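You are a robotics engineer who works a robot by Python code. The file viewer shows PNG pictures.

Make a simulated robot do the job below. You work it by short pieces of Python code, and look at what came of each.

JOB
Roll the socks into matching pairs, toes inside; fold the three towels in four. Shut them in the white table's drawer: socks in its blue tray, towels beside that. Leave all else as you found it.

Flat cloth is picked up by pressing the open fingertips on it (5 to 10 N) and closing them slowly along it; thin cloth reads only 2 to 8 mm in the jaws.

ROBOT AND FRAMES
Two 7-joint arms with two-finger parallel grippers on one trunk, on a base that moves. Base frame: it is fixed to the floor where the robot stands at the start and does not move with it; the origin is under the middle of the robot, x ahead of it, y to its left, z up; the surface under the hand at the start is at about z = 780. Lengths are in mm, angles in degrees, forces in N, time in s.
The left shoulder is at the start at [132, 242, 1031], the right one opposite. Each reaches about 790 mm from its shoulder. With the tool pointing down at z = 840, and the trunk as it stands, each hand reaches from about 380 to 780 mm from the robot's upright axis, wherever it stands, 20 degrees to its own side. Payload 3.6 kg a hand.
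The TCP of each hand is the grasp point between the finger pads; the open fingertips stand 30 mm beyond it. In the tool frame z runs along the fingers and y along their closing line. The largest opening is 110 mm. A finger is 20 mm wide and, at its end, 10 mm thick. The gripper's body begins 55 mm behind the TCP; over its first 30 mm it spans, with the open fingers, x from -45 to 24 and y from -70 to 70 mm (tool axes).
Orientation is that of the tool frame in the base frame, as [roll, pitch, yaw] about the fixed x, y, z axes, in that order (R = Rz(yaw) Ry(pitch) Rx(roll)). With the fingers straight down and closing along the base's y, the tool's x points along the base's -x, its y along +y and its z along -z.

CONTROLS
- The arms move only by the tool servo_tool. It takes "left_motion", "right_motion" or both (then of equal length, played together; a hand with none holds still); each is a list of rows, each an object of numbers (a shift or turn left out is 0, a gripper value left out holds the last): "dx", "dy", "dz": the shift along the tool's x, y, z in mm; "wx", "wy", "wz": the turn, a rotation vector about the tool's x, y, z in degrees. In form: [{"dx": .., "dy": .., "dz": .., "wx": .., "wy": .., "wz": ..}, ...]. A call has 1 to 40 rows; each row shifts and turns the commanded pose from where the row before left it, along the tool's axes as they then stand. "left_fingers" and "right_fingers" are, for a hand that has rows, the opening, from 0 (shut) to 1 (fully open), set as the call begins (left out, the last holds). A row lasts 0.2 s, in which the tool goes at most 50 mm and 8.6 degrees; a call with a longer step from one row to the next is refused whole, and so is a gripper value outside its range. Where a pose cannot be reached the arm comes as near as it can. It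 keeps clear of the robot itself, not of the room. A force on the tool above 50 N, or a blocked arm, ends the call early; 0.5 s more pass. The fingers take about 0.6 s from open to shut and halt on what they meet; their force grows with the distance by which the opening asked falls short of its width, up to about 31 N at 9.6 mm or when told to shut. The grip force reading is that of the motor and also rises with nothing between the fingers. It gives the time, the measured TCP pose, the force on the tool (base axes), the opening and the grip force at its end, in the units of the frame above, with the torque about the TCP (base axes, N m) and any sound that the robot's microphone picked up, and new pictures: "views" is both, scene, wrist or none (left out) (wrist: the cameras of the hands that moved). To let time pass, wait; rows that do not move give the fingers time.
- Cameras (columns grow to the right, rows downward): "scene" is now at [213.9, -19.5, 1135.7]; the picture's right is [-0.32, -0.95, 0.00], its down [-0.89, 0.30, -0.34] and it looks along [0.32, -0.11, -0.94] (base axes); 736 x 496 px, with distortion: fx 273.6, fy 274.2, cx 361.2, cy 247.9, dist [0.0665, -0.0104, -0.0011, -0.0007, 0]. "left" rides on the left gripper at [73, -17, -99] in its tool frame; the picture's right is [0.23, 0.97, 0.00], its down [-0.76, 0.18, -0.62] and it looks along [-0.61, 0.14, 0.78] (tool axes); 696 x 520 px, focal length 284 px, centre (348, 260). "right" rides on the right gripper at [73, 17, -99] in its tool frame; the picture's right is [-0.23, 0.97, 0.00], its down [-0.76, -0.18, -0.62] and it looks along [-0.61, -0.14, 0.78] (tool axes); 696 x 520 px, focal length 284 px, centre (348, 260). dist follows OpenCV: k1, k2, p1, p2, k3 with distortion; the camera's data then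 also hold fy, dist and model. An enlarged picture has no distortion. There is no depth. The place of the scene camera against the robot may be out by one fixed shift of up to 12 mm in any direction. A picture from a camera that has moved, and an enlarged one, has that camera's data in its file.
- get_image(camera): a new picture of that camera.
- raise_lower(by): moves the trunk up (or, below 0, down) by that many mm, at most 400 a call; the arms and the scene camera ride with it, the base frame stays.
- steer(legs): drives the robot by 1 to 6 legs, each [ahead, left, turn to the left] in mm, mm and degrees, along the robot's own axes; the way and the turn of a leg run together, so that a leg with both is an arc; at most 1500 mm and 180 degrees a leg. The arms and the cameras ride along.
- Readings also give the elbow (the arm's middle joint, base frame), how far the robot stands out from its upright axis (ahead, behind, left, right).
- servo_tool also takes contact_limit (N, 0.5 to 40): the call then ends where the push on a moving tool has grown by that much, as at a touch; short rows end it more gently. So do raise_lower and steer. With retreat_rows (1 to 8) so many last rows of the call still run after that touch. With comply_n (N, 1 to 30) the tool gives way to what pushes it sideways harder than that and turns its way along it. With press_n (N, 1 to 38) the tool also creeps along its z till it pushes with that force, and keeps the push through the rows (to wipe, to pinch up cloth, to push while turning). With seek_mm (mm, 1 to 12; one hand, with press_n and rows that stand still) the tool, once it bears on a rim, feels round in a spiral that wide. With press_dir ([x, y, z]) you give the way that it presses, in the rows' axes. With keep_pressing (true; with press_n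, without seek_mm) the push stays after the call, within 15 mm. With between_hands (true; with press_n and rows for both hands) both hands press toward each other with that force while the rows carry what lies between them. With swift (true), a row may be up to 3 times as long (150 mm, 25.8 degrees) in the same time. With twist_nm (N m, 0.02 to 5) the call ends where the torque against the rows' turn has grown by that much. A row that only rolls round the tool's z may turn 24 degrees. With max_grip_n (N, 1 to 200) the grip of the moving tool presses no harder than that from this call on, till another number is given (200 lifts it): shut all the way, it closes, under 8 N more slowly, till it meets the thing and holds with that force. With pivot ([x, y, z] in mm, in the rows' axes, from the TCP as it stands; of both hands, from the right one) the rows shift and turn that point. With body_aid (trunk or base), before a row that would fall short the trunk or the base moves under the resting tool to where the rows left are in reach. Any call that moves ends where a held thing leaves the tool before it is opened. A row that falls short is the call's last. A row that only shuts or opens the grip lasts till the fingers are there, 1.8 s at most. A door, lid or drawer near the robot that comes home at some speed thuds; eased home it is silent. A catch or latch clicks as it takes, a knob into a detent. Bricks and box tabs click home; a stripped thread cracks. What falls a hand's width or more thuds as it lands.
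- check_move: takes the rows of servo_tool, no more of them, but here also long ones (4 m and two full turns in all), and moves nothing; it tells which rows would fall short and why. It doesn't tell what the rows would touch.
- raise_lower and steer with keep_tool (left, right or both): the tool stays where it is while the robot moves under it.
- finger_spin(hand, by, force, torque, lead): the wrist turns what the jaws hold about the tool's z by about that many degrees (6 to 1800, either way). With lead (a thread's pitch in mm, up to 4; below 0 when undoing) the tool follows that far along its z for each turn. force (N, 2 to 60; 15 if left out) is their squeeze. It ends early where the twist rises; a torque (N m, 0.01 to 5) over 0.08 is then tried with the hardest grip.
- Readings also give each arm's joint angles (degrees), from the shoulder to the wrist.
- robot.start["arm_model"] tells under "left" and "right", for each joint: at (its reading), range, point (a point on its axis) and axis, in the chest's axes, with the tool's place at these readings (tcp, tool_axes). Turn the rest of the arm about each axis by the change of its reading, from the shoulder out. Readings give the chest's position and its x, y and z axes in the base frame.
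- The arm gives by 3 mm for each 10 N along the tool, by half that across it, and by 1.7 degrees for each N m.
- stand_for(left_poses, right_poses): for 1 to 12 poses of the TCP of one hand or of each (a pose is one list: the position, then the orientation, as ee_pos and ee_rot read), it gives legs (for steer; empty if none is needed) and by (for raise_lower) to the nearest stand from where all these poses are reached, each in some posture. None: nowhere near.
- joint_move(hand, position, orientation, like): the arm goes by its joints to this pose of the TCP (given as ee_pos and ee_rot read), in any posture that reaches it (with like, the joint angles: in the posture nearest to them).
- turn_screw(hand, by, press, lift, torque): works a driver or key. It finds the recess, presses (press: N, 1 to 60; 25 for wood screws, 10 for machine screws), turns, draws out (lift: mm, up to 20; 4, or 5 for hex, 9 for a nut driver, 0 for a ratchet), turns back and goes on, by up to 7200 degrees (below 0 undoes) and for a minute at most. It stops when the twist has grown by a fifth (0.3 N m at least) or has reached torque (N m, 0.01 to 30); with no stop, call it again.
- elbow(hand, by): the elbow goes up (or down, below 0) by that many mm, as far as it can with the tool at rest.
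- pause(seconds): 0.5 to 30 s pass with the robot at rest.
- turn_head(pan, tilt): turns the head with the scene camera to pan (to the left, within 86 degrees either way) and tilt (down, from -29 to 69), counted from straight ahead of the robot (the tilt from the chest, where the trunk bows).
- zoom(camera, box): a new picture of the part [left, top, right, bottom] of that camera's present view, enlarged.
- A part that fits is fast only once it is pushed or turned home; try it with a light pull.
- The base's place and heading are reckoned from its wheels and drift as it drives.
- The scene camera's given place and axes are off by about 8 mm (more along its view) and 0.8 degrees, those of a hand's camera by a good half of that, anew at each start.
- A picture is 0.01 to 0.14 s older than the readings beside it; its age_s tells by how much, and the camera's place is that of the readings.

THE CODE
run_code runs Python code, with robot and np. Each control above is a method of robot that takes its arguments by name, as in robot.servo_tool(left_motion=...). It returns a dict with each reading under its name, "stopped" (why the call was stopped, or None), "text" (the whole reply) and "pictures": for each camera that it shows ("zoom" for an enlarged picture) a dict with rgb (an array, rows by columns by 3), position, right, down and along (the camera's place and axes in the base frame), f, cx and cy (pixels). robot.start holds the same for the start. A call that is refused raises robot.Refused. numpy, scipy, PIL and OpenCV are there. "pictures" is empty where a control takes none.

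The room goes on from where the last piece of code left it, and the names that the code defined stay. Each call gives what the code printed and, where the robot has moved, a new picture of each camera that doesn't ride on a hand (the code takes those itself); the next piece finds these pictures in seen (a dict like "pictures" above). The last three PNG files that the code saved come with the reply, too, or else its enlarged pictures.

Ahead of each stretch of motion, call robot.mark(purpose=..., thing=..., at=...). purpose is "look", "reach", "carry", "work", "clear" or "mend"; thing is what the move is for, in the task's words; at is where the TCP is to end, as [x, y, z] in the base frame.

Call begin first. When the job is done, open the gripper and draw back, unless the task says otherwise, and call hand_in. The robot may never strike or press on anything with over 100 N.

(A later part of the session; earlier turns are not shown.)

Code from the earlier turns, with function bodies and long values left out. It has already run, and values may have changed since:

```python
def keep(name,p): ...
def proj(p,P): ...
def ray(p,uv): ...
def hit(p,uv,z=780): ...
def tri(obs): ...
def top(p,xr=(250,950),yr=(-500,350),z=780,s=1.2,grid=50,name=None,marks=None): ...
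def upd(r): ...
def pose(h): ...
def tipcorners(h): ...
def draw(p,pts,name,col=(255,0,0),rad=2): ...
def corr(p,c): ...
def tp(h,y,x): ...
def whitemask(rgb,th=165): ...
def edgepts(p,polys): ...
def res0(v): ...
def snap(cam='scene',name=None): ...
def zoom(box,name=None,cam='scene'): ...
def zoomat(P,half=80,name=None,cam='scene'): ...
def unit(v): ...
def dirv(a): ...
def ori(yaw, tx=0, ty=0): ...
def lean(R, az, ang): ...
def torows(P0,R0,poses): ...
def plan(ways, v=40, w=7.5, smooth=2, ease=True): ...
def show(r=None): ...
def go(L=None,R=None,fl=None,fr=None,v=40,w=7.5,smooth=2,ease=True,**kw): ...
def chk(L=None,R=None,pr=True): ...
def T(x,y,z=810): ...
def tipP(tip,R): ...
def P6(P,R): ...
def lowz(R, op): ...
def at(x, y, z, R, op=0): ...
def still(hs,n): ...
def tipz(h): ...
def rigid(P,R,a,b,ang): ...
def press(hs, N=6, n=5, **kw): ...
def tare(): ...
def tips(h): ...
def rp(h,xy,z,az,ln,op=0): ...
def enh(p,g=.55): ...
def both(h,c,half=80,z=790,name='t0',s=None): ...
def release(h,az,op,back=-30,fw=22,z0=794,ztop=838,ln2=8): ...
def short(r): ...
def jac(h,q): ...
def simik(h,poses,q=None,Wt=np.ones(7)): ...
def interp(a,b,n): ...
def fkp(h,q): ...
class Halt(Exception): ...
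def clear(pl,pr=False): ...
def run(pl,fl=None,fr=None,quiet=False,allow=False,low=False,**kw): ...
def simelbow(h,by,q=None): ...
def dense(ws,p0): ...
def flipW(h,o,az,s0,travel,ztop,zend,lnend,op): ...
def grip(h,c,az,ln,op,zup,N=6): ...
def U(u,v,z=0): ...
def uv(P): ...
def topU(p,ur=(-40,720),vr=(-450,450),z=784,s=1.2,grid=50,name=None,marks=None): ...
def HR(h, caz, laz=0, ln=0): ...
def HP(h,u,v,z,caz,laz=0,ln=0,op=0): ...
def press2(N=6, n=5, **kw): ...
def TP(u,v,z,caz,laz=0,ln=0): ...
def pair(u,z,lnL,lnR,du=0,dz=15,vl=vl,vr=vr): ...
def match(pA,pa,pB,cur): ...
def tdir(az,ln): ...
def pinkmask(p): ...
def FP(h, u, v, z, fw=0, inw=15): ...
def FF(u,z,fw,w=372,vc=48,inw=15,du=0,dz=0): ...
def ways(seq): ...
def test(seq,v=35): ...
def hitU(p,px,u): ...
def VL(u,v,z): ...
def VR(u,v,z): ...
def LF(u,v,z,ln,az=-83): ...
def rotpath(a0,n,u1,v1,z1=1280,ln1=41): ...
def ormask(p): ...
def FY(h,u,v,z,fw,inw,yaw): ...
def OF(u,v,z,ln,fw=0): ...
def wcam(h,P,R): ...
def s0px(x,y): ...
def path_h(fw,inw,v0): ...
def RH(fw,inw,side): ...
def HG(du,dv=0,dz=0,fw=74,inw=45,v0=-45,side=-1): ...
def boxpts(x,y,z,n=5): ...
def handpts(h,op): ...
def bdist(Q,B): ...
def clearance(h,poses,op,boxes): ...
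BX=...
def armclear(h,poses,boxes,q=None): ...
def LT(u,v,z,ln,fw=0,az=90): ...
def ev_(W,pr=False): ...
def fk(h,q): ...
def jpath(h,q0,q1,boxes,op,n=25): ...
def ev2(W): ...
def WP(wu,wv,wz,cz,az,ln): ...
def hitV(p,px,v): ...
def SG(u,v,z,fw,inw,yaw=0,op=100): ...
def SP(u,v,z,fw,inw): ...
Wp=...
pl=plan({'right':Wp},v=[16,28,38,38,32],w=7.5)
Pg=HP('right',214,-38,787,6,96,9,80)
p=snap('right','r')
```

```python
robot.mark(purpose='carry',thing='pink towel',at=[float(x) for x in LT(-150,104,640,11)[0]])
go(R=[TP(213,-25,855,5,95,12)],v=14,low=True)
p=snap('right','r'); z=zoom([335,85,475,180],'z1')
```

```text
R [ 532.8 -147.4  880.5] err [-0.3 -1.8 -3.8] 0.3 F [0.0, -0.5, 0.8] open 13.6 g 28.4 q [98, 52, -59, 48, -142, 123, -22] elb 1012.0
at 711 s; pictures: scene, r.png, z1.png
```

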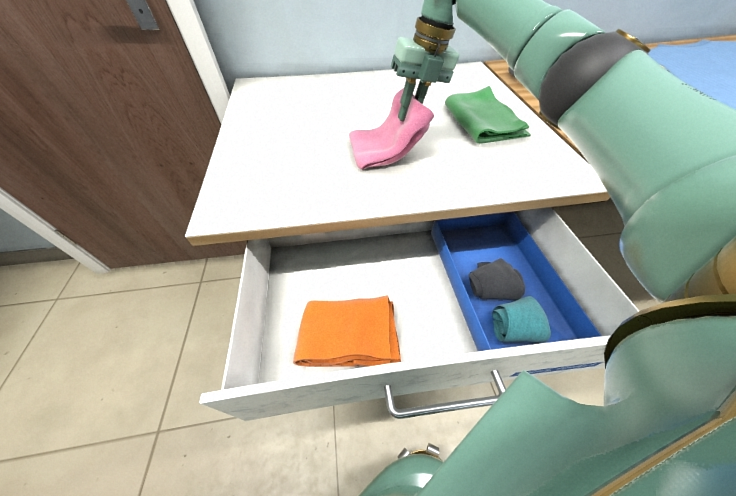

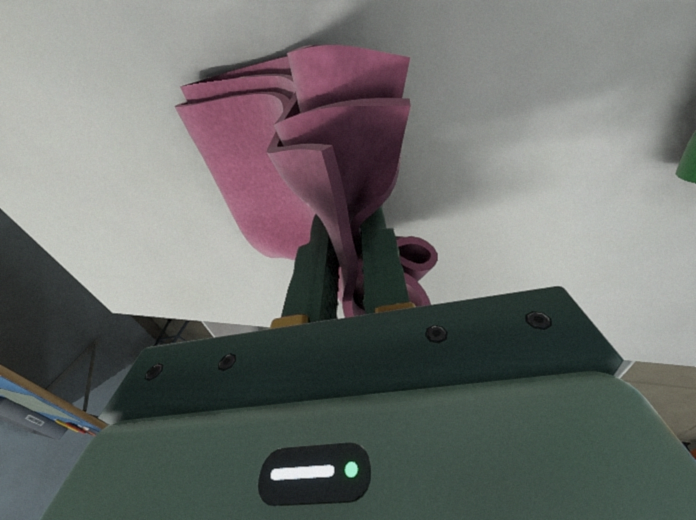

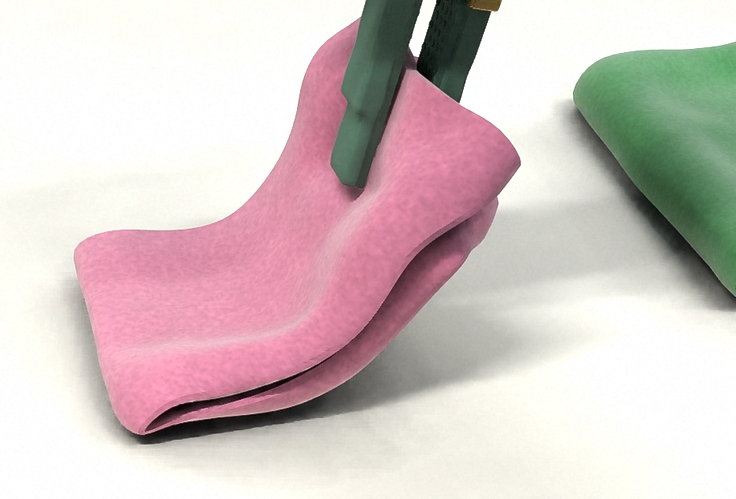

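```python
Wc=[TP(205,5,925,3,93,13),LT(150,50,975,14),LT(-60,180,975,18),LT(-140,222,900,22),LT(-148,228,805,24)]
pl=plan({'right':Wc},v=[20,24,28,24,18],w=6)
print(armclear('right',pl['right'],BX), clearance('right',pl['right'],14,BX), len(pl['right']))
r=chk(R=pl['right'],pr=False); print(r['text'][:300])
run(pl,low=True)
p=snap('right','r'); z=zoom([240,240,440,375],'z1')
```

```text
({}, 0, [61, 34, -44, 133, -164, 127, 59]) {} 28
every row is in reach
  R [215.4 157.6 829.3] err [-0.9  1.  -3.1] 0.5 F [-0.2, -0.2, 0.6] open 13.4 g 27.4 q [71, 40, -56, 133, -151, 112, 73] elb 895.1
at 718 s; pictures: scene, r.png, z1.png
```

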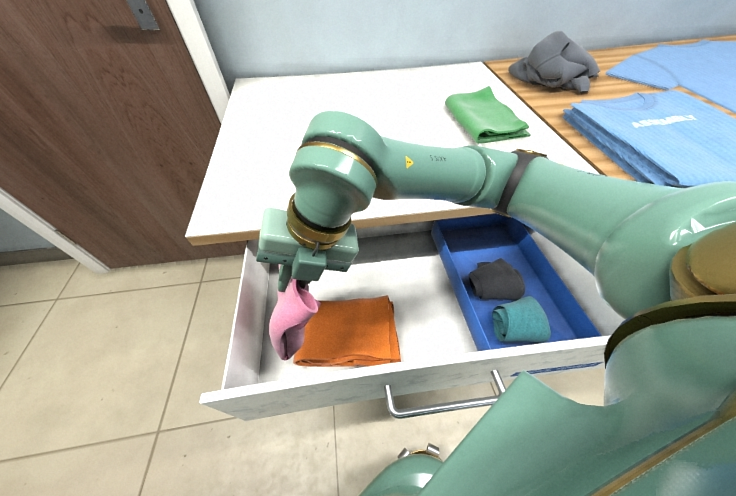

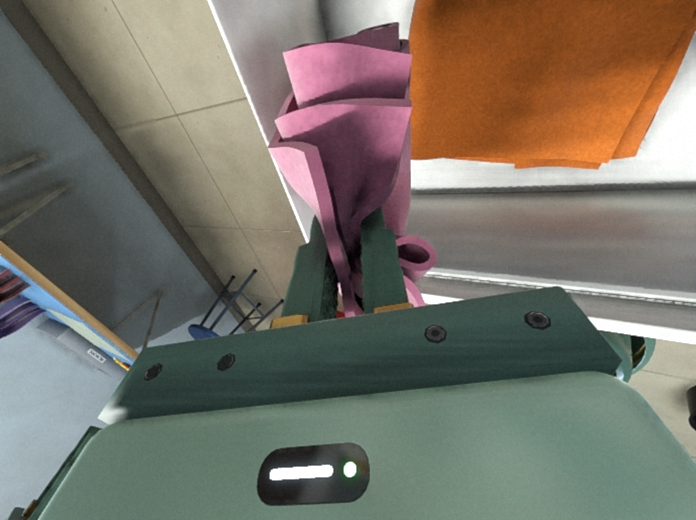

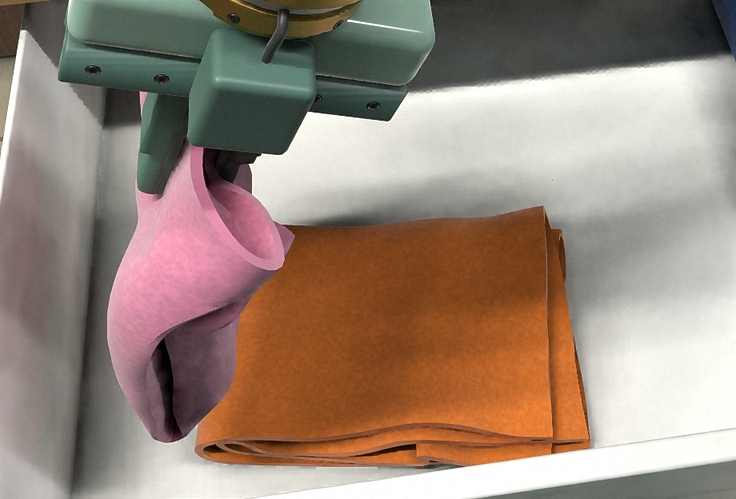

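```python
for u_ in (-200,-215,-230): print('near',hitU(z,(168,441),u_))
for zz in (640,660,680): print('far',uv(hit(p,(405,42),zz)), uv(hit(p,(400,232),zz)))
for px in [(197,440),(590,445),(545,207),(285,225)]: print('orange',uv(hit(z,px,608)))
z2=zoom([300,0,470,260],'z2','right')
```

```text
near [-200.          263.27382866  637.85369289]
near [-215.          252.08542199  684.83594804]
near [-230.          240.89701532  731.81820319]
far [-85.46275593 236.73520128 640.        ] [-268.98106663  263.01586466  640.        ]
far [-84.46238586 231.37892575 660.        ] [-254.68715738  255.75589338  660.        ]
far [-83.46201578 226.02265023 680.        ] [-240.39324813  248.49592211  680.        ]
orange [-191.84255648  255.26563343  608.        ]
orange [-219.76566038   51.55380828  608.        ]
orange [-80.35035507  49.75157547 608.        ]
orange [-72.53519526 206.3398345  608.        ]
at 718 s; pictures: z2.png
```

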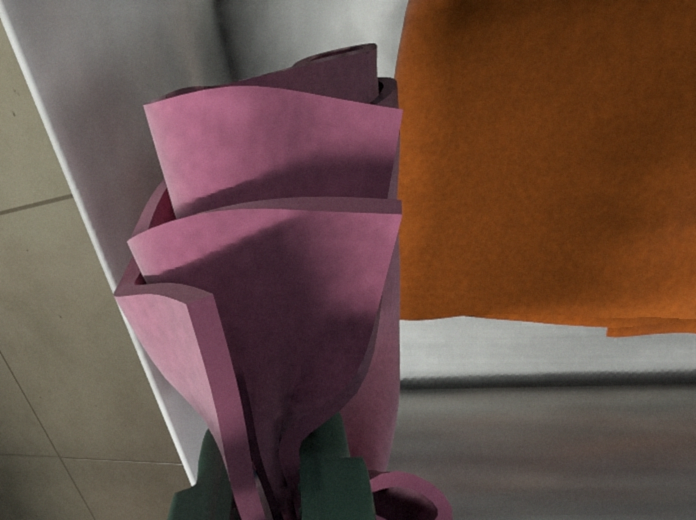

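```python
Wl=[LT(-139,220,765,24),LT(-139,200,737,23),LT(-142,160,697,20),LT(-144,124,660,15),LT(-145,107,638,11)]
pl=plan({'right':Wl},v=[12,11,11,11,9],w=4)
print(armclear('right',pl['right'],BX), clearance('right',pl['right'],14,BX), len(pl['right']))
r=chk(R=pl['right'],pr=False); print(r['text'][:300])
run(pl,low=True)
p=snap('right','r'); z=zoom([260,260,430,375],'z1')
```

```text
({}, 0, [48, 56, -62, 130, -159, 95, 68]) {} 20
every row is in reach
  R [201.3  43.5 666.9] err [ 0.6  0.4 -0.5] 0.5 F [-0.1, -0.4, 1.4] open 13.1 g 27.0 q [47, 56, -61, 130, -158, 94, 68] elb 870.0
at 722 s; pictures: scene, r.png, z1.png
```

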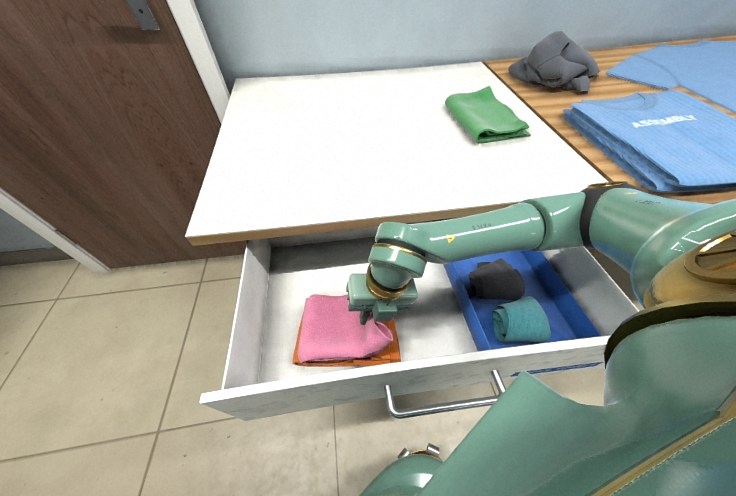

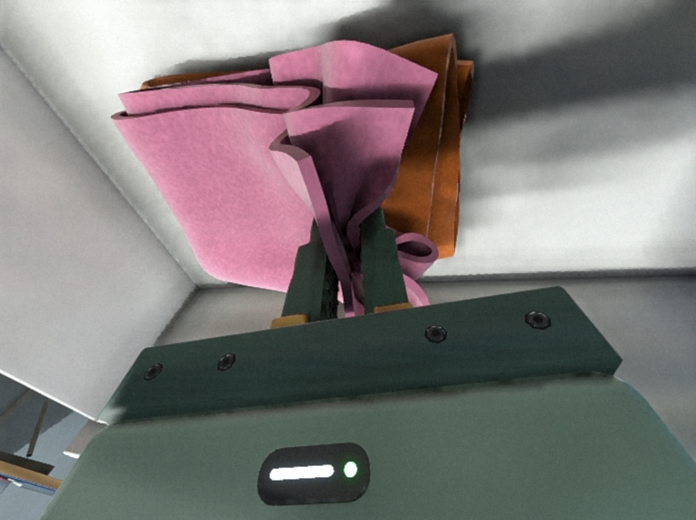

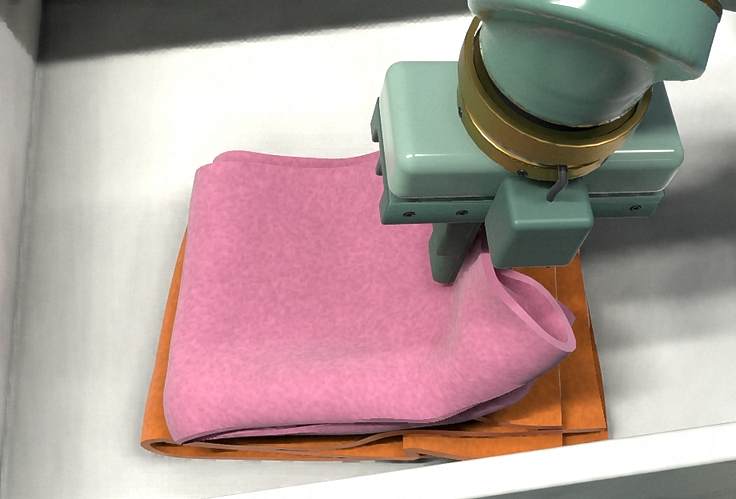

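```python
Wr=[LT(-146,93,639,11),LT(-147,69,643,11),LT(-148,52,657,11),LT(-140,25,720,10)]
pl=plan({'right':Wr},v=[6,9,10,16],w=4)
print(armclear('right',pl['right'],BX), clearance('right',pl['right'],45,BX), len(pl['right']))
r=chk(R=pl['right'],pr=False); print(r['text'][:300])
robot.mark(purpose='clear',thing='pink towel',at=[float(x) for x in Wr[-1][0]])
run(pl,None,45,low=True)
p=snap('right','r'); z=zoom([260,260,430,375],'z1'); zg=zoom([430,72,545,150],'z2')
```

```text
({}, 0, [47, 79, -51, 144, -141, 90, 67]) {} 13
every row is in reach
  R [193.9 -38.4 748.9] err [ 1.5 -0.3 -0.6] 0.4 F [-0.1, -0.4, 1.3] open 45.1 g 0.0 q [46, 78, -50, 144, -141, 91, 66] elb 968.0
at 725 s; pictures: scene, r.png, z1.png, z2.png
```

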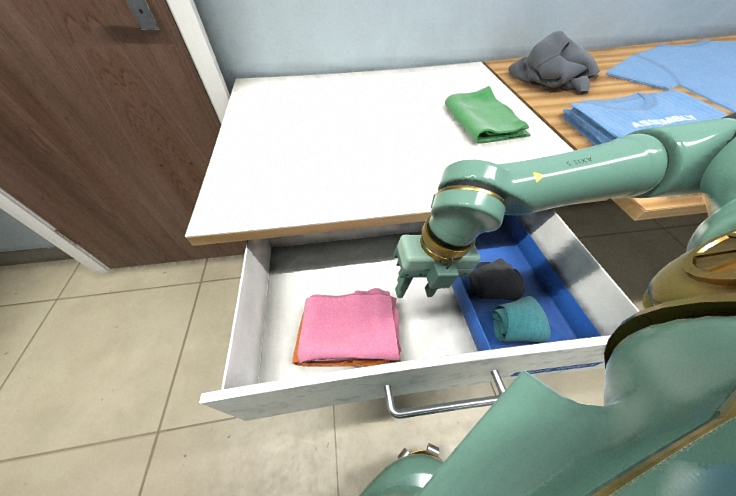

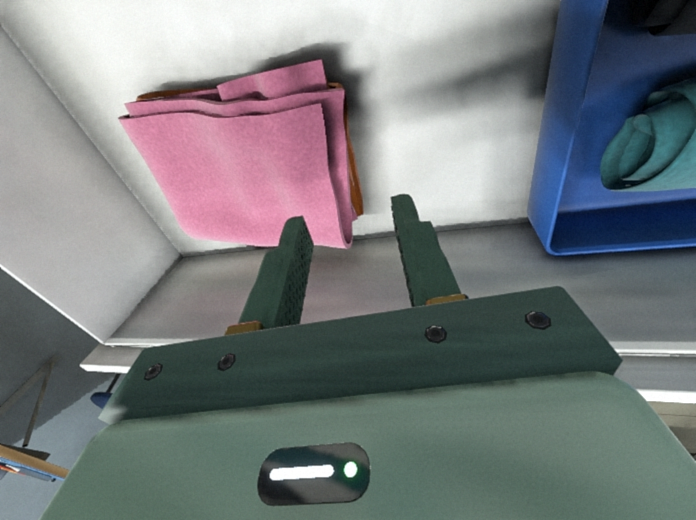

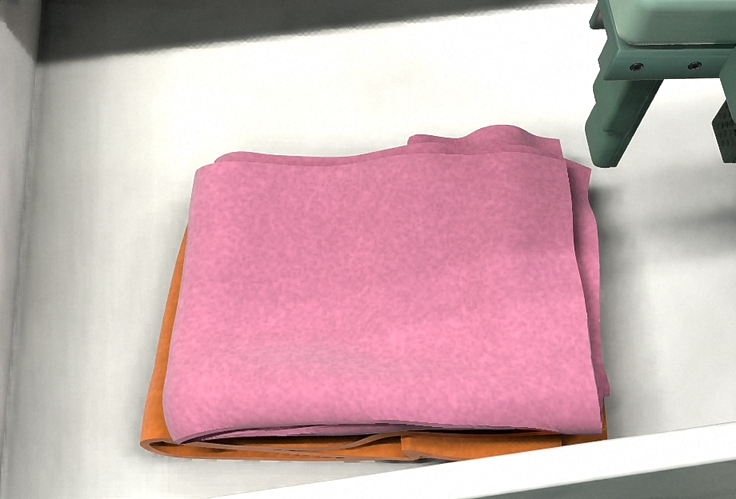

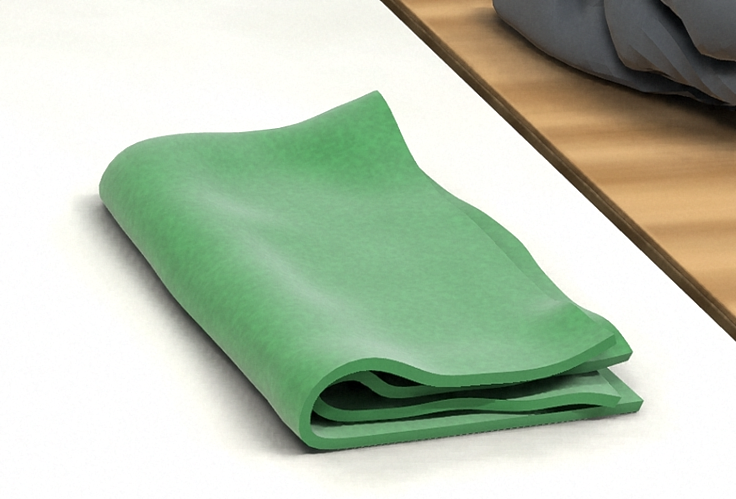

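```python
z1=zoom([110,30,370,160],'z1','right'); z3=zoom([180,50,290,130],'z3','right'); z2=zoom([335,278,405,325],'z2')
```

```text
at 725 s; pictures: z1.png, z3.png, z2.png
```

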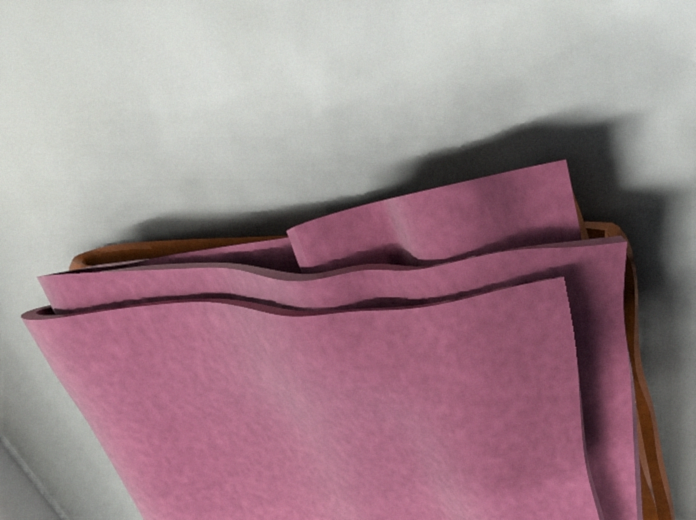

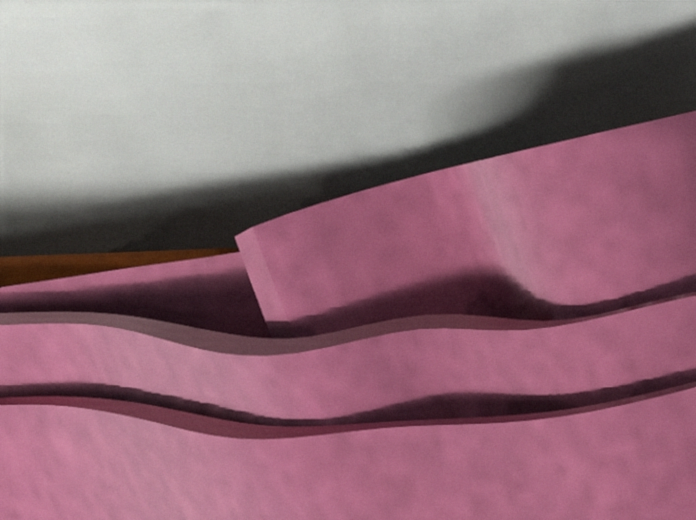

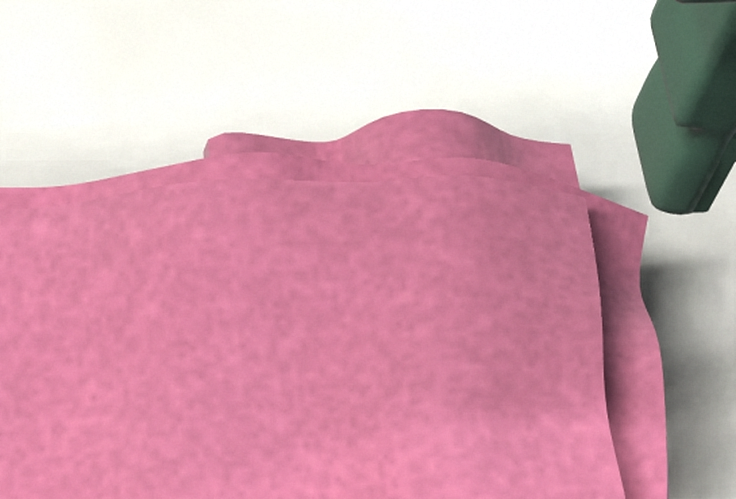

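```python
def tri2(pa,a,pb,b):
    return tri([pa,pb],[a,b]) if True else None
topU(p,ur=(-240,-30),vr=(20,280),z=630,s=2.8,grid=20,name='t1')
topU(z,ur=(-240,-30),vr=(20,280),z=630,s=2.8,grid=20,name='t2')
```

```text
at 725 s; pictures: t1.png, t2.png
```

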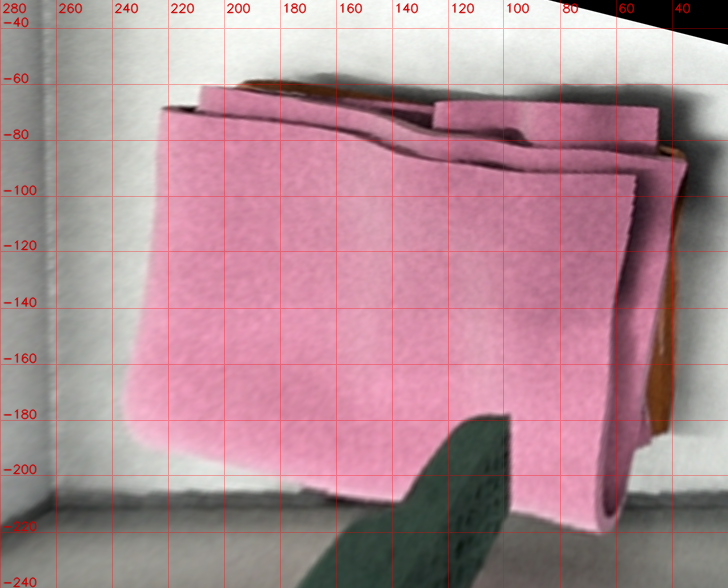

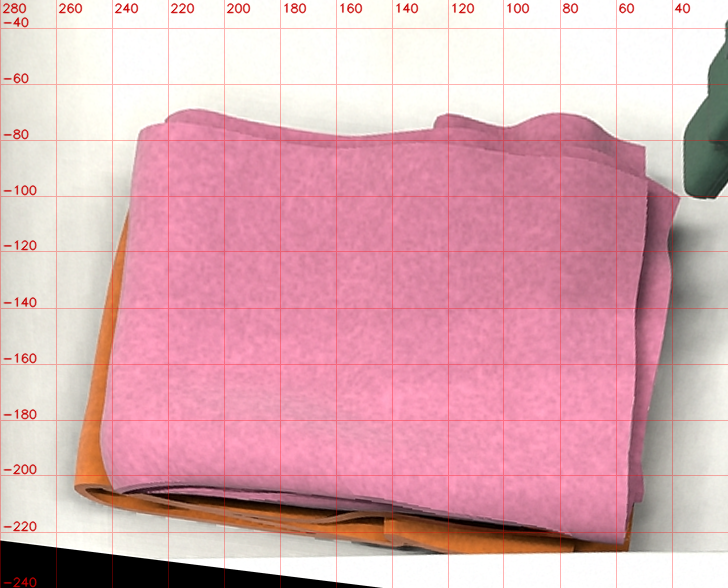

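```python
for px in [(312,449),(640,411),(480,430)]: print('bottom',uv(hit(zg,px,783)))
for px in [(450,380),(370,362),(620,335)]: print('top',hitU(zg,px,200))
Wg=[TP(-110,0,800,-5,80,8),TP(-40,-90,880,-35,50,8),TP(110,-210,885,-70,20,9),HP('right',232,-265,850,-90,0,11,80)]
pl=plan({'right':Wg},v=[22,35,38,32],w=7)
print(armclear('right',pl['right'],BX), clearance('right',pl['right'],80,BX), len(pl['right']))
r=chk(R=pl['right'],pr=False); print(r['text'][:500])
r=chk(R=Wg+[HP('right',232,-265,781,-90,0,11,80),TP(260,-260,930,-90,0,12),TP(200,-200,985,-75,15,14),TP(-40,60,985,-25,65,18),LT(-140,220,900,22),LT(-140,220,800,24)],pr=False); print(r['text'][:800])
```

```text
bottom [ 202.7782993  -205.48927537  783.        ]
bottom [ 210.26742921 -337.07640825  783.        ]
bottom [ 206.27883631 -272.11255161  783.        ]
top [ 200.         -247.64001053  808.46804813]
top [ 200.         -214.30714961  817.95508712]
top [ 200.         -306.03237372  820.9068956 ]
({}, 2, [88, 66, -37, 43, -161, 118, 50]) {} 19
right hand would fall short: row 1, 3 (row 1: joint 4 at its end (1 is at the shoulder); short by 11.0 mm and 1.0 degrees; another posture of the arm reaches the last pose; with body_aid the robot looks for a place from which the rows are in reach)
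right hand would fall short: row 1, 6 (row 1: joint 4 at its end (1 is at the shoulder); short by 89.0 mm and 6.0 degrees; another posture of the arm reaches the last pose; with body_aid the robot looks for a place from which the rows are in reach)
at 725 s; pictures: scene
```

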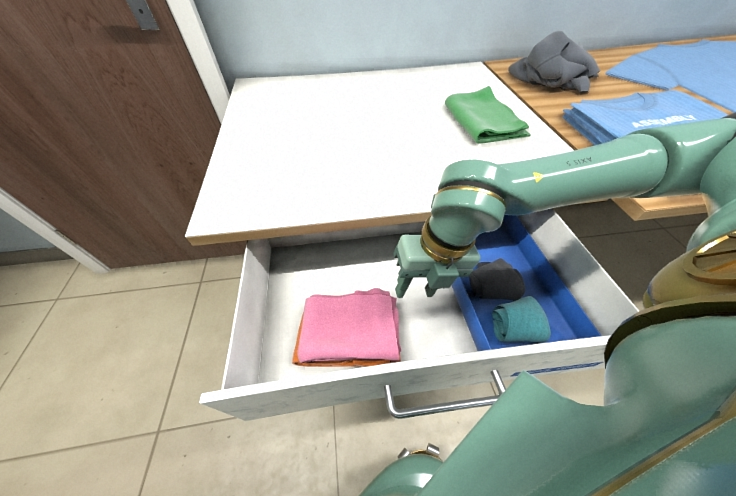

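```python
Wg=[TP(-85,30,775,-3,85,8),TP(-20,-10,845,-18,70,8),TP(110,-170,875,-60,30,9),HP('right',232,-268,850,-88,2,11,80)]
pl=plan({'right':Wg},v=[22,30,38,32],w=7)
print(armclear('right',pl['right'],BX), clearance('right',pl['right'],80,BX), len(pl['right']))
r=chk(R=pl['right'],pr=False); print(r['text'][:500])
Wc=[HP('right',240,-268,781,-88,2,11,80),TP(245,-268,855,-88,2,14),TP(235,-255,920,-85,5,18),TP(170,-190,975,-70,20,18),TP(0,70,975,-25,65,18),LT(-135,220,900,22),LT(-140,220,800,24)]
r=chk(R=Wg+Wc,pr=False); print(r['text'][:800])
o=simik('right',plan({'right':Wg+Wc},v=40,w=7)['right']); print([ (np.round(x[0]).astype(int).tolist(),round(x[2])) for x in o[::4]])
```

```text
({}, 0, [89, 67, -39, 42, -159, 117, 48]) {} 19
every row is in reach
every row is in reach
[([49, 78, -49, 142, -138, 94, 64], 0), ([65, 82, -39, 126, -126, 111, 54], 0), ([63, 92, -37, 107, -121, 107, 58], 0), ([70, 81, -34, 75, -140, 118, 54], 0), ([83, 64, -35, 38, -156, 109, 50], 0), ([89, 74, -37, 62, -156, 123, 49], 0), ([85, 80, -35, 93, -144, 133, 49], 0), ([88, 70, -36, 112, -140, 138, 52], 0), ([86, 52, -38, 125, -141, 137, 59], 0), ([75, 37, -46, 132, -151, 127, 65], 0)]
at 725 s; pictures: scene
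```

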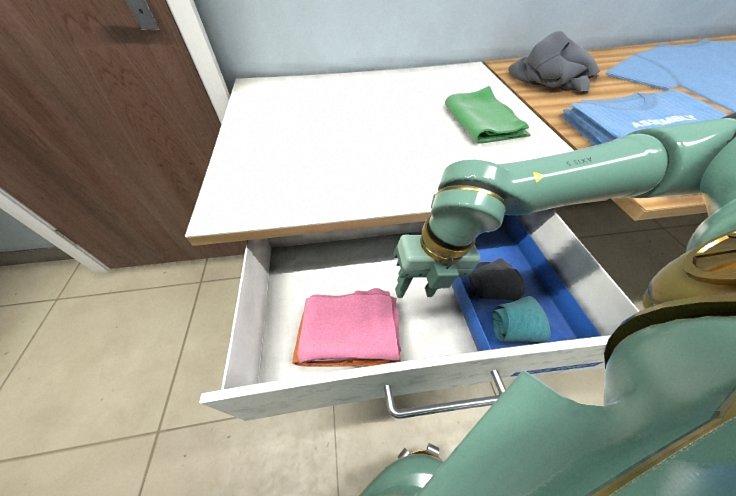

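```python
robot.mark(purpose='reach',thing='green towel',at=[float(x) for x in Wg[-1][0]])
run(pl,None,76,low=True)
p=snap('right','r')
topU(p,ur=(160,420),vr=(-380,-160),z=790,s=2.6,grid=20,name='t1',marks=uv(tipcorners('right')))
z=zoom([430,60,560,150],'z1')
print(uv(tipcorners('right')).round())
```

```text
R [ 505.  -381.7  889.1] err [-2.3 -0.2  0.1] 0.3 F [0.2, -0.9, 0.9] open 76.2 g 0.1 q [92, 69, -47, 44, -152, 114, 51] elb 1016.1
[[ 193. -280.  852.]
 [ 192. -260.  852.]
 [ 183. -280.  850.]
 [ 182. -260.  850.]
 [ 268. -277.  867.]
 [ 267. -257.  867.]
 [ 277. -277.  869.]
 [ 277. -257.  869.]]
at 730 s; pictures: scene, r.png, t1.png, z1.png
```

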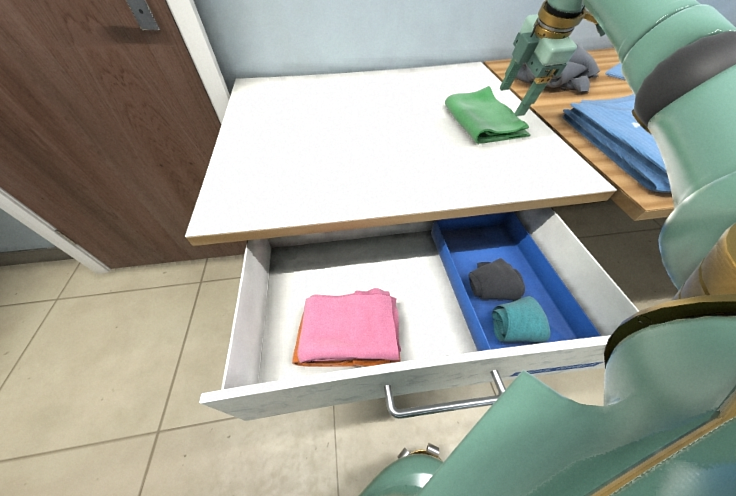

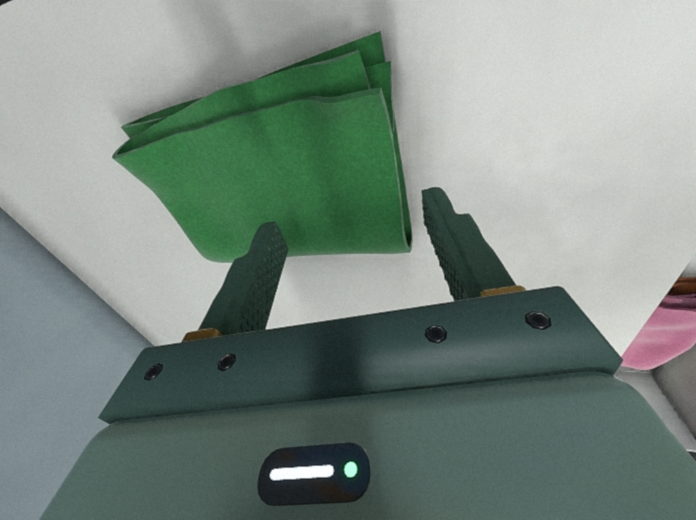

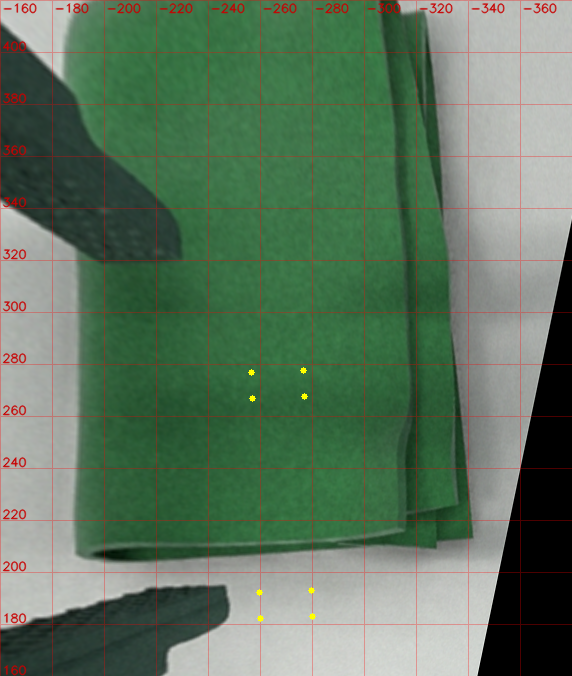

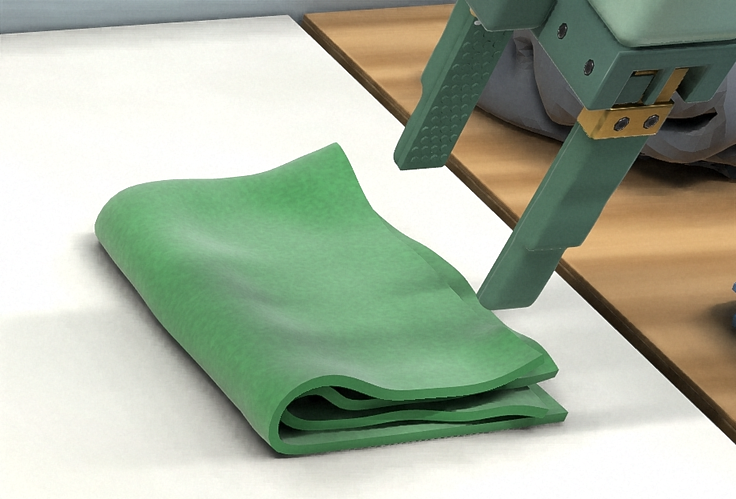

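```python
tare()
Pg=HP('right',238,-266,787,-87,3,12,74)
robot.mark(purpose='reach',thing='green towel',at=[float(x) for x in Pg[0]])
go(R=[Pg],fr=74,v=12,low=True)
press(['right'],7,n=5,low=True)
print(uv(tipcorners('right')).round())
p=snap('right','r'); z=zoom([435,70,560,155],'z1')
```

```text
R [ 513.2 -380.5  826.5] err [0.2 0.1 0.4] 0.3 F [0.1, -1.1, 1.1] open 74.2 g 0.0 q [83, 68, -48, 42, -141, 101, 57] elb 994.0
  R [ 514.5 -380.9  818.3] err [ 1.3 -0.4 -8.2] 0.1 F [0.1, -1.9, 5.3] open 74.1 g 0.0 q [82, 67, -48, 41, -141, 100, 57] elb 991.0
[[ 204. -278.  781.]
 [ 203. -258.  781.]
 [ 194. -278.  779.]
 [ 193. -258.  779.]
 [ 276. -274.  797.]
 [ 275. -254.  797.]
 [ 286. -274.  799.]
 [ 285. -254.  799.]]
at 733 s; pictures: scene, r.png, z1.png
```

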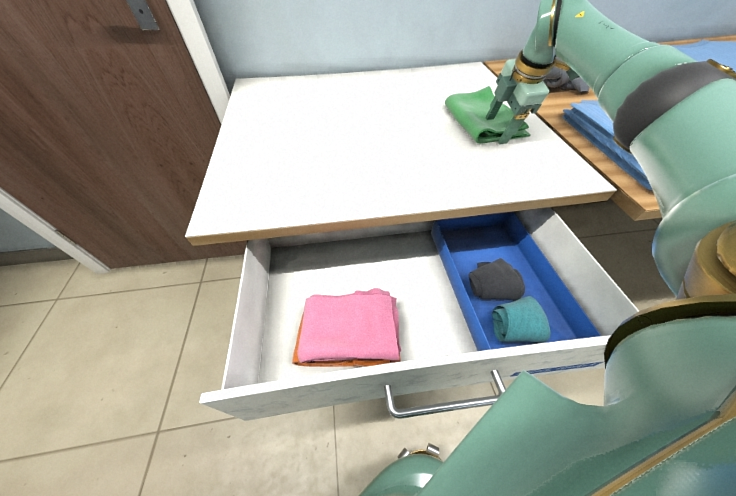

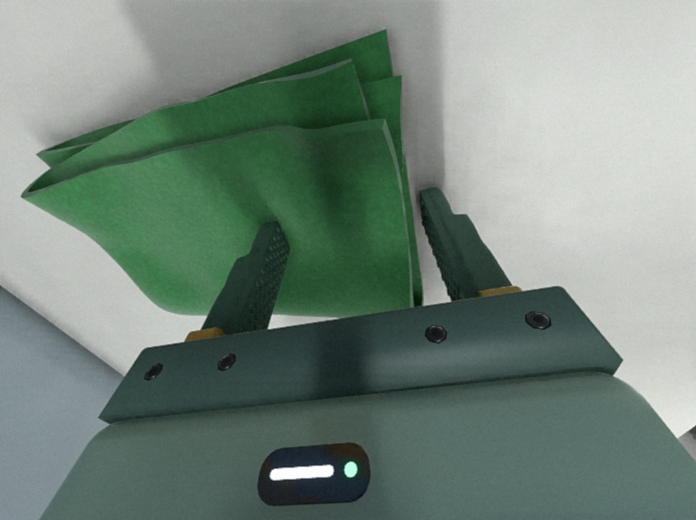

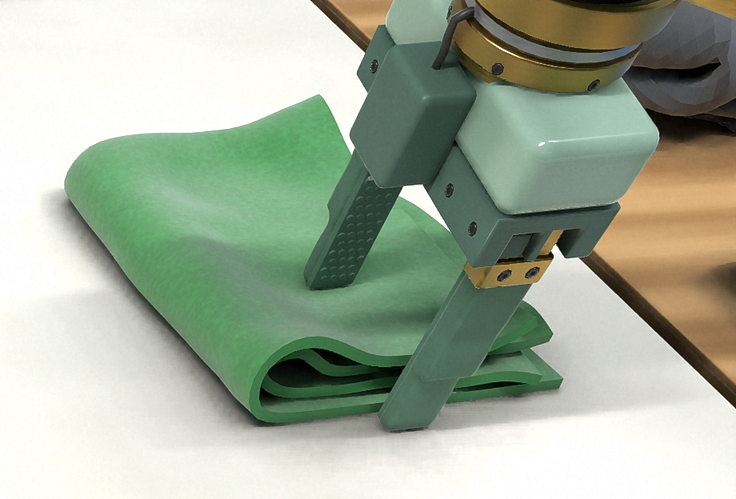

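```python
press(['right'],7,n=5,fr=0,max_grip_n=28,low=True)
print(uv(tipcorners('right')).round())
p=snap('right','r'); z=zoom([435,70,560,155],'z1')
```

```text
R [ 515.5 -380.8  819. ] err [1.  0.1 0.7] 0.4 F [1.4, -2.0, 8.8] open 13.8 g 31.6 q [83, 67, -48, 41, -140, 99, 57] elb 991.0
[[ 234. -276.  788.]
 [ 233. -256.  788.]
 [ 225. -277.  786.]
 [ 224. -257.  786.]
 [ 248. -276.  791.]
 [ 247. -256.  791.]
 [ 258. -275.  793.]
 [ 257. -255.  793.]]
at 736 s; pictures: scene, r.png, z1.png
```

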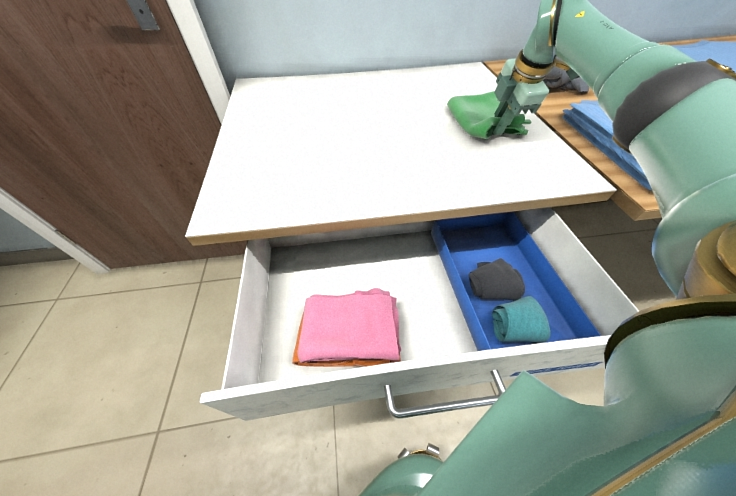

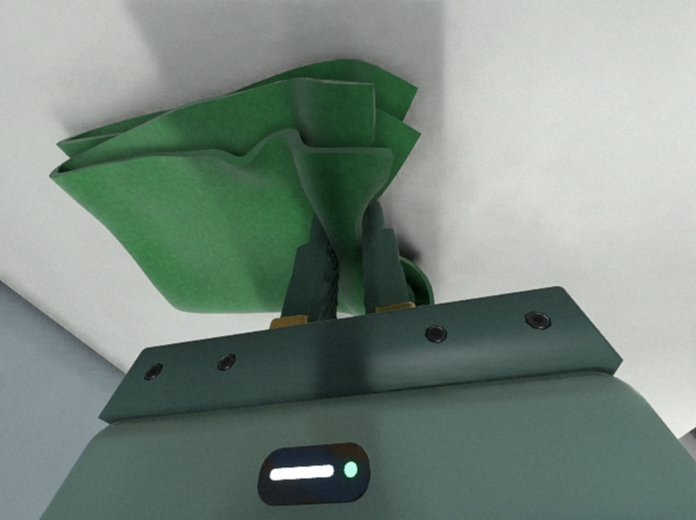

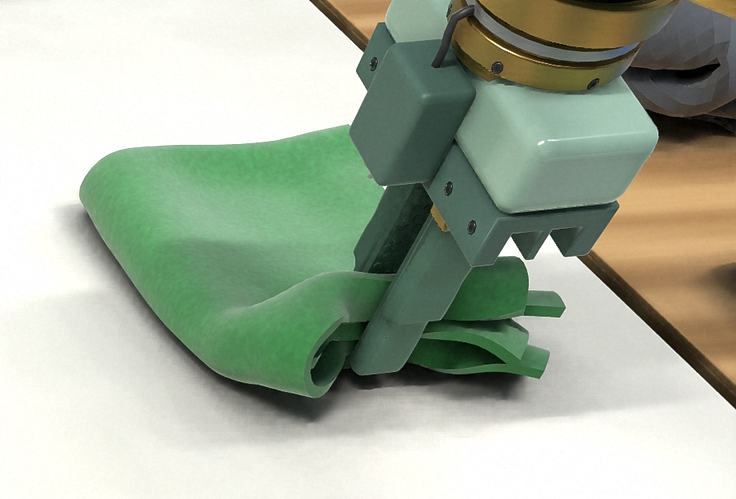

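```python
robot.mark(purpose='carry',thing='green towel',at=[float(x) for x in LT(-145,104,665,11)[0]])
go(R=[TP(250,-266,848,-87,3,14)],v=12,low=True)
p=snap('right','r'); z=zoom([440,60,565,145],'z1')
```

```text
R [ 524.1 -382.6  873.5] err [ 0.3 -0.2 -3.6] 0.6 F [0.5, -0.9, 0.6] open 13.1 g 29.0 q [94, 66, -51, 37, -147, 106, 51] elb 1015.9
at 737 s; pictures: scene, r.png, z1.png
```

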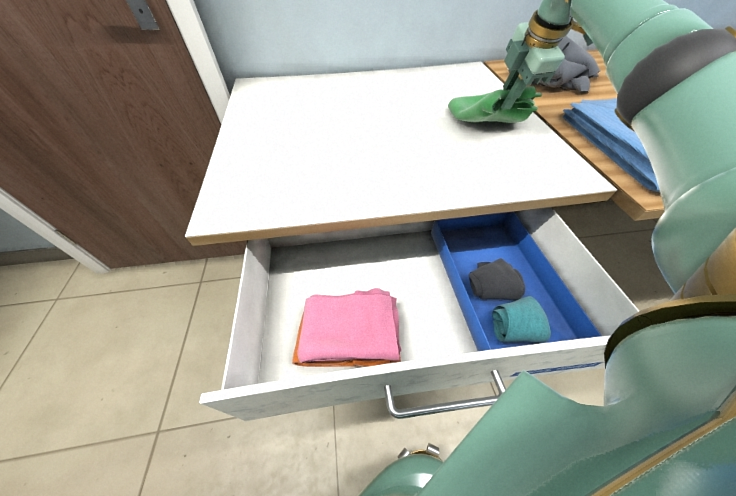

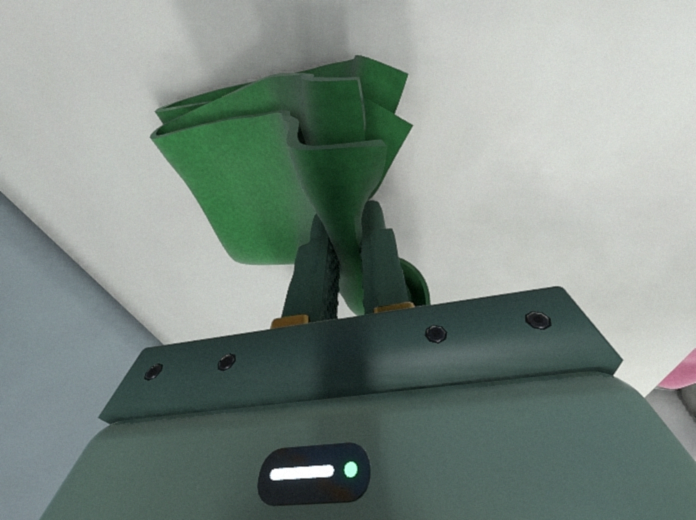

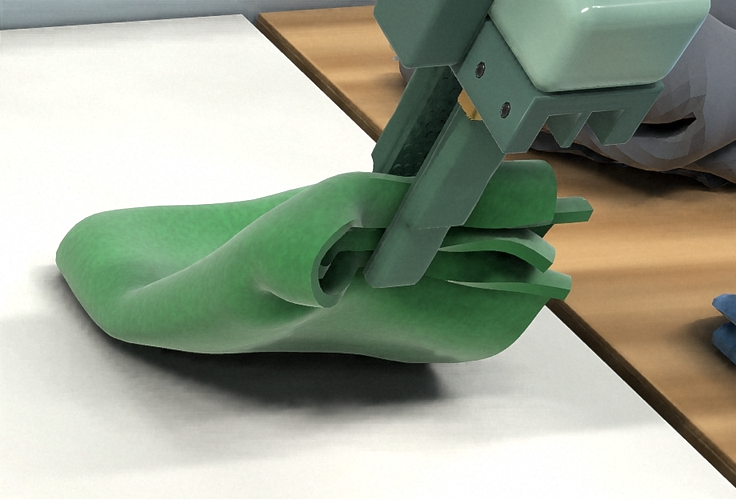

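```python
Wc=[TP(243,-260,915,-85,5,17),TP(170,-190,968,-70,20,18),TP(0,70,972,-25,65,18),LT(-128,212,915,22),LT(-139,222,830,24)]
pl=plan({'right':Wc},v=[16,22,28,24,16],w=5)
print(armclear('right',pl['right'],BX), clearance('right',pl['right'],14,BX), len(pl['right']))
r=chk(R=pl['right'][:40],pr=False); print(r['text'][:300])
assert 'every row' in r['text']
run(pl,low=True)
p=snap('right','r'); z=zoom([240,240,440,375],'z1')
```

```text
({}, 0, [78, 44, -57, 133, -143, 109, 75]) {} 35
every row is in reach
  R [222.4 148.2 854.8] err [-1.8 -1.1 -2.6] 0.3 F [0.0, -0.4, 0.8] open 12.5 g 26.6 q [82, 45, -61, 133, -140, 106, 79] elb 938.1
at 745 s; pictures: scene, r.png, z1.png
```

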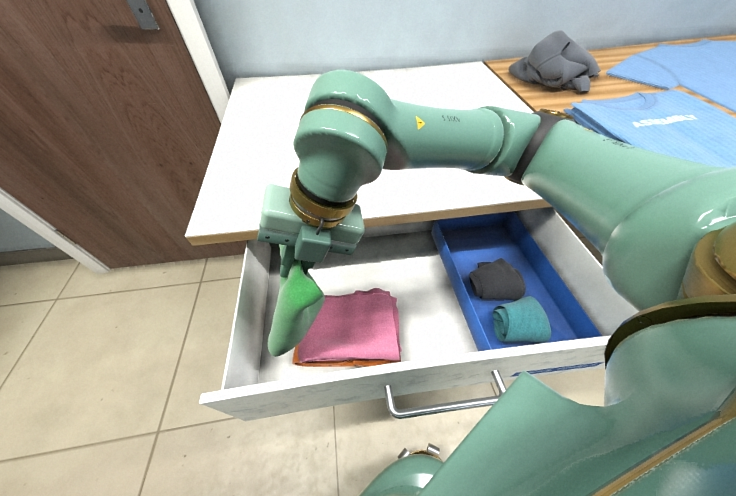

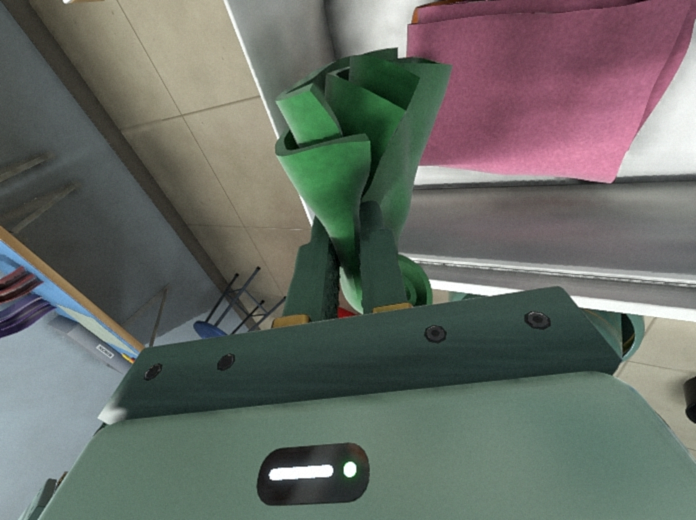

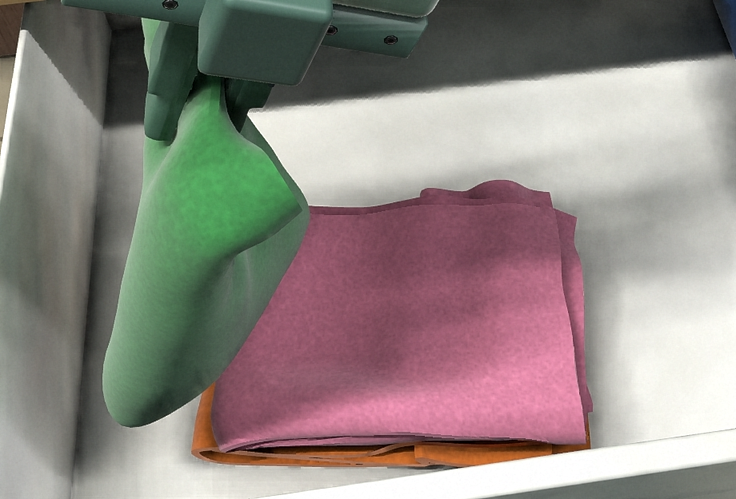

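```python
for u_ in (-195,-205,-215): print('near',hitU(z,(128,426),u_))
for zz in (670,690,710): print('far',uv(hit(p,(395,48),zz)), uv(hit(p,(398,255),zz)))
for px in [(222,447),(585,443),(552,207),(310,210)]: print('pink',uv(hit(z,px,632)))
z2=zoom([260,20,480,260],'z2','right')
```

```text
near [-195.          279.48448457  652.5302323 ]
near [-205.          271.29141043  682.10264315]
near [-215.         263.0983363  711.675054 ]
far [-80.23676335 236.11806558 670.        ] [-295.70700952  262.22455893  670.        ]
far [-78.990506   230.07679998 690.        ] [-278.55190423  254.25576857  690.        ]
far [-77.74424866 224.03553438 710.        ] [-261.39679893  246.28697822  710.        ]
pink [-204.24432988  237.78394659  632.        ]
pink [-224.70490176   58.07279894  632.        ]
pink [-93.37596023  50.0837743  632.        ]
pink [-77.6058477  188.97828532 632.        ]
at 745 s; pictures: z2.png
```

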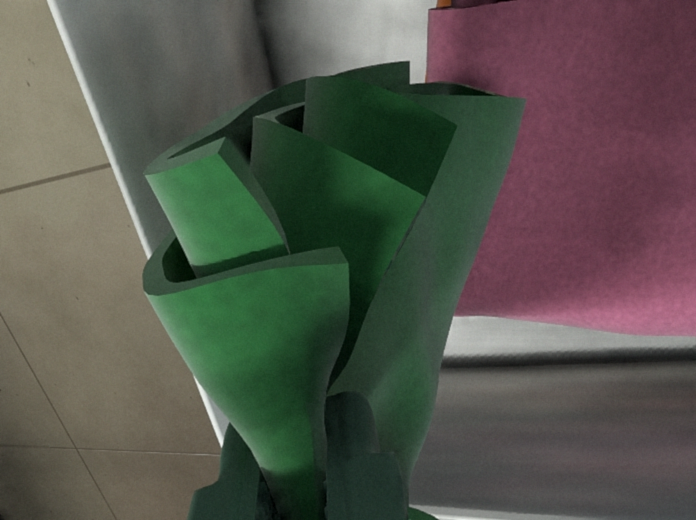

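```python
Wl=[LT(-135,205,790,24,az=96),LT(-136,187,760,23,az=95),LT(-141,148,722,20,az=92),LT(-147,112,698,15,az=88)]
pl=plan({'right':Wl},v=[12,11,11,10],w=4)
print(armclear('right',pl['right'],BX), clearance('right',pl['right'],14,BX), len(pl['right']))
r=chk(R=pl['right'],pr=False); print(r['text'][:300])
assert 'every row' in r['text']
run(pl,low=True)
p=snap('right','r'); z=zoom([260,250,430,365],'z1')
```

```text
({}, 0, [61, 62, -68, 138, -150, 92, 77]) {} 17
every row is in reach
  R [200.2  46.7 726.6] err [ 1.3  0.3 -0.4] 0.4 F [0.0, -0.3, 1.0] open 12.3 g 26.9 q [61, 62, -67, 138, -150, 93, 77] elb 914.9
at 749 s; pictures: scene, r.png, z1.png
```

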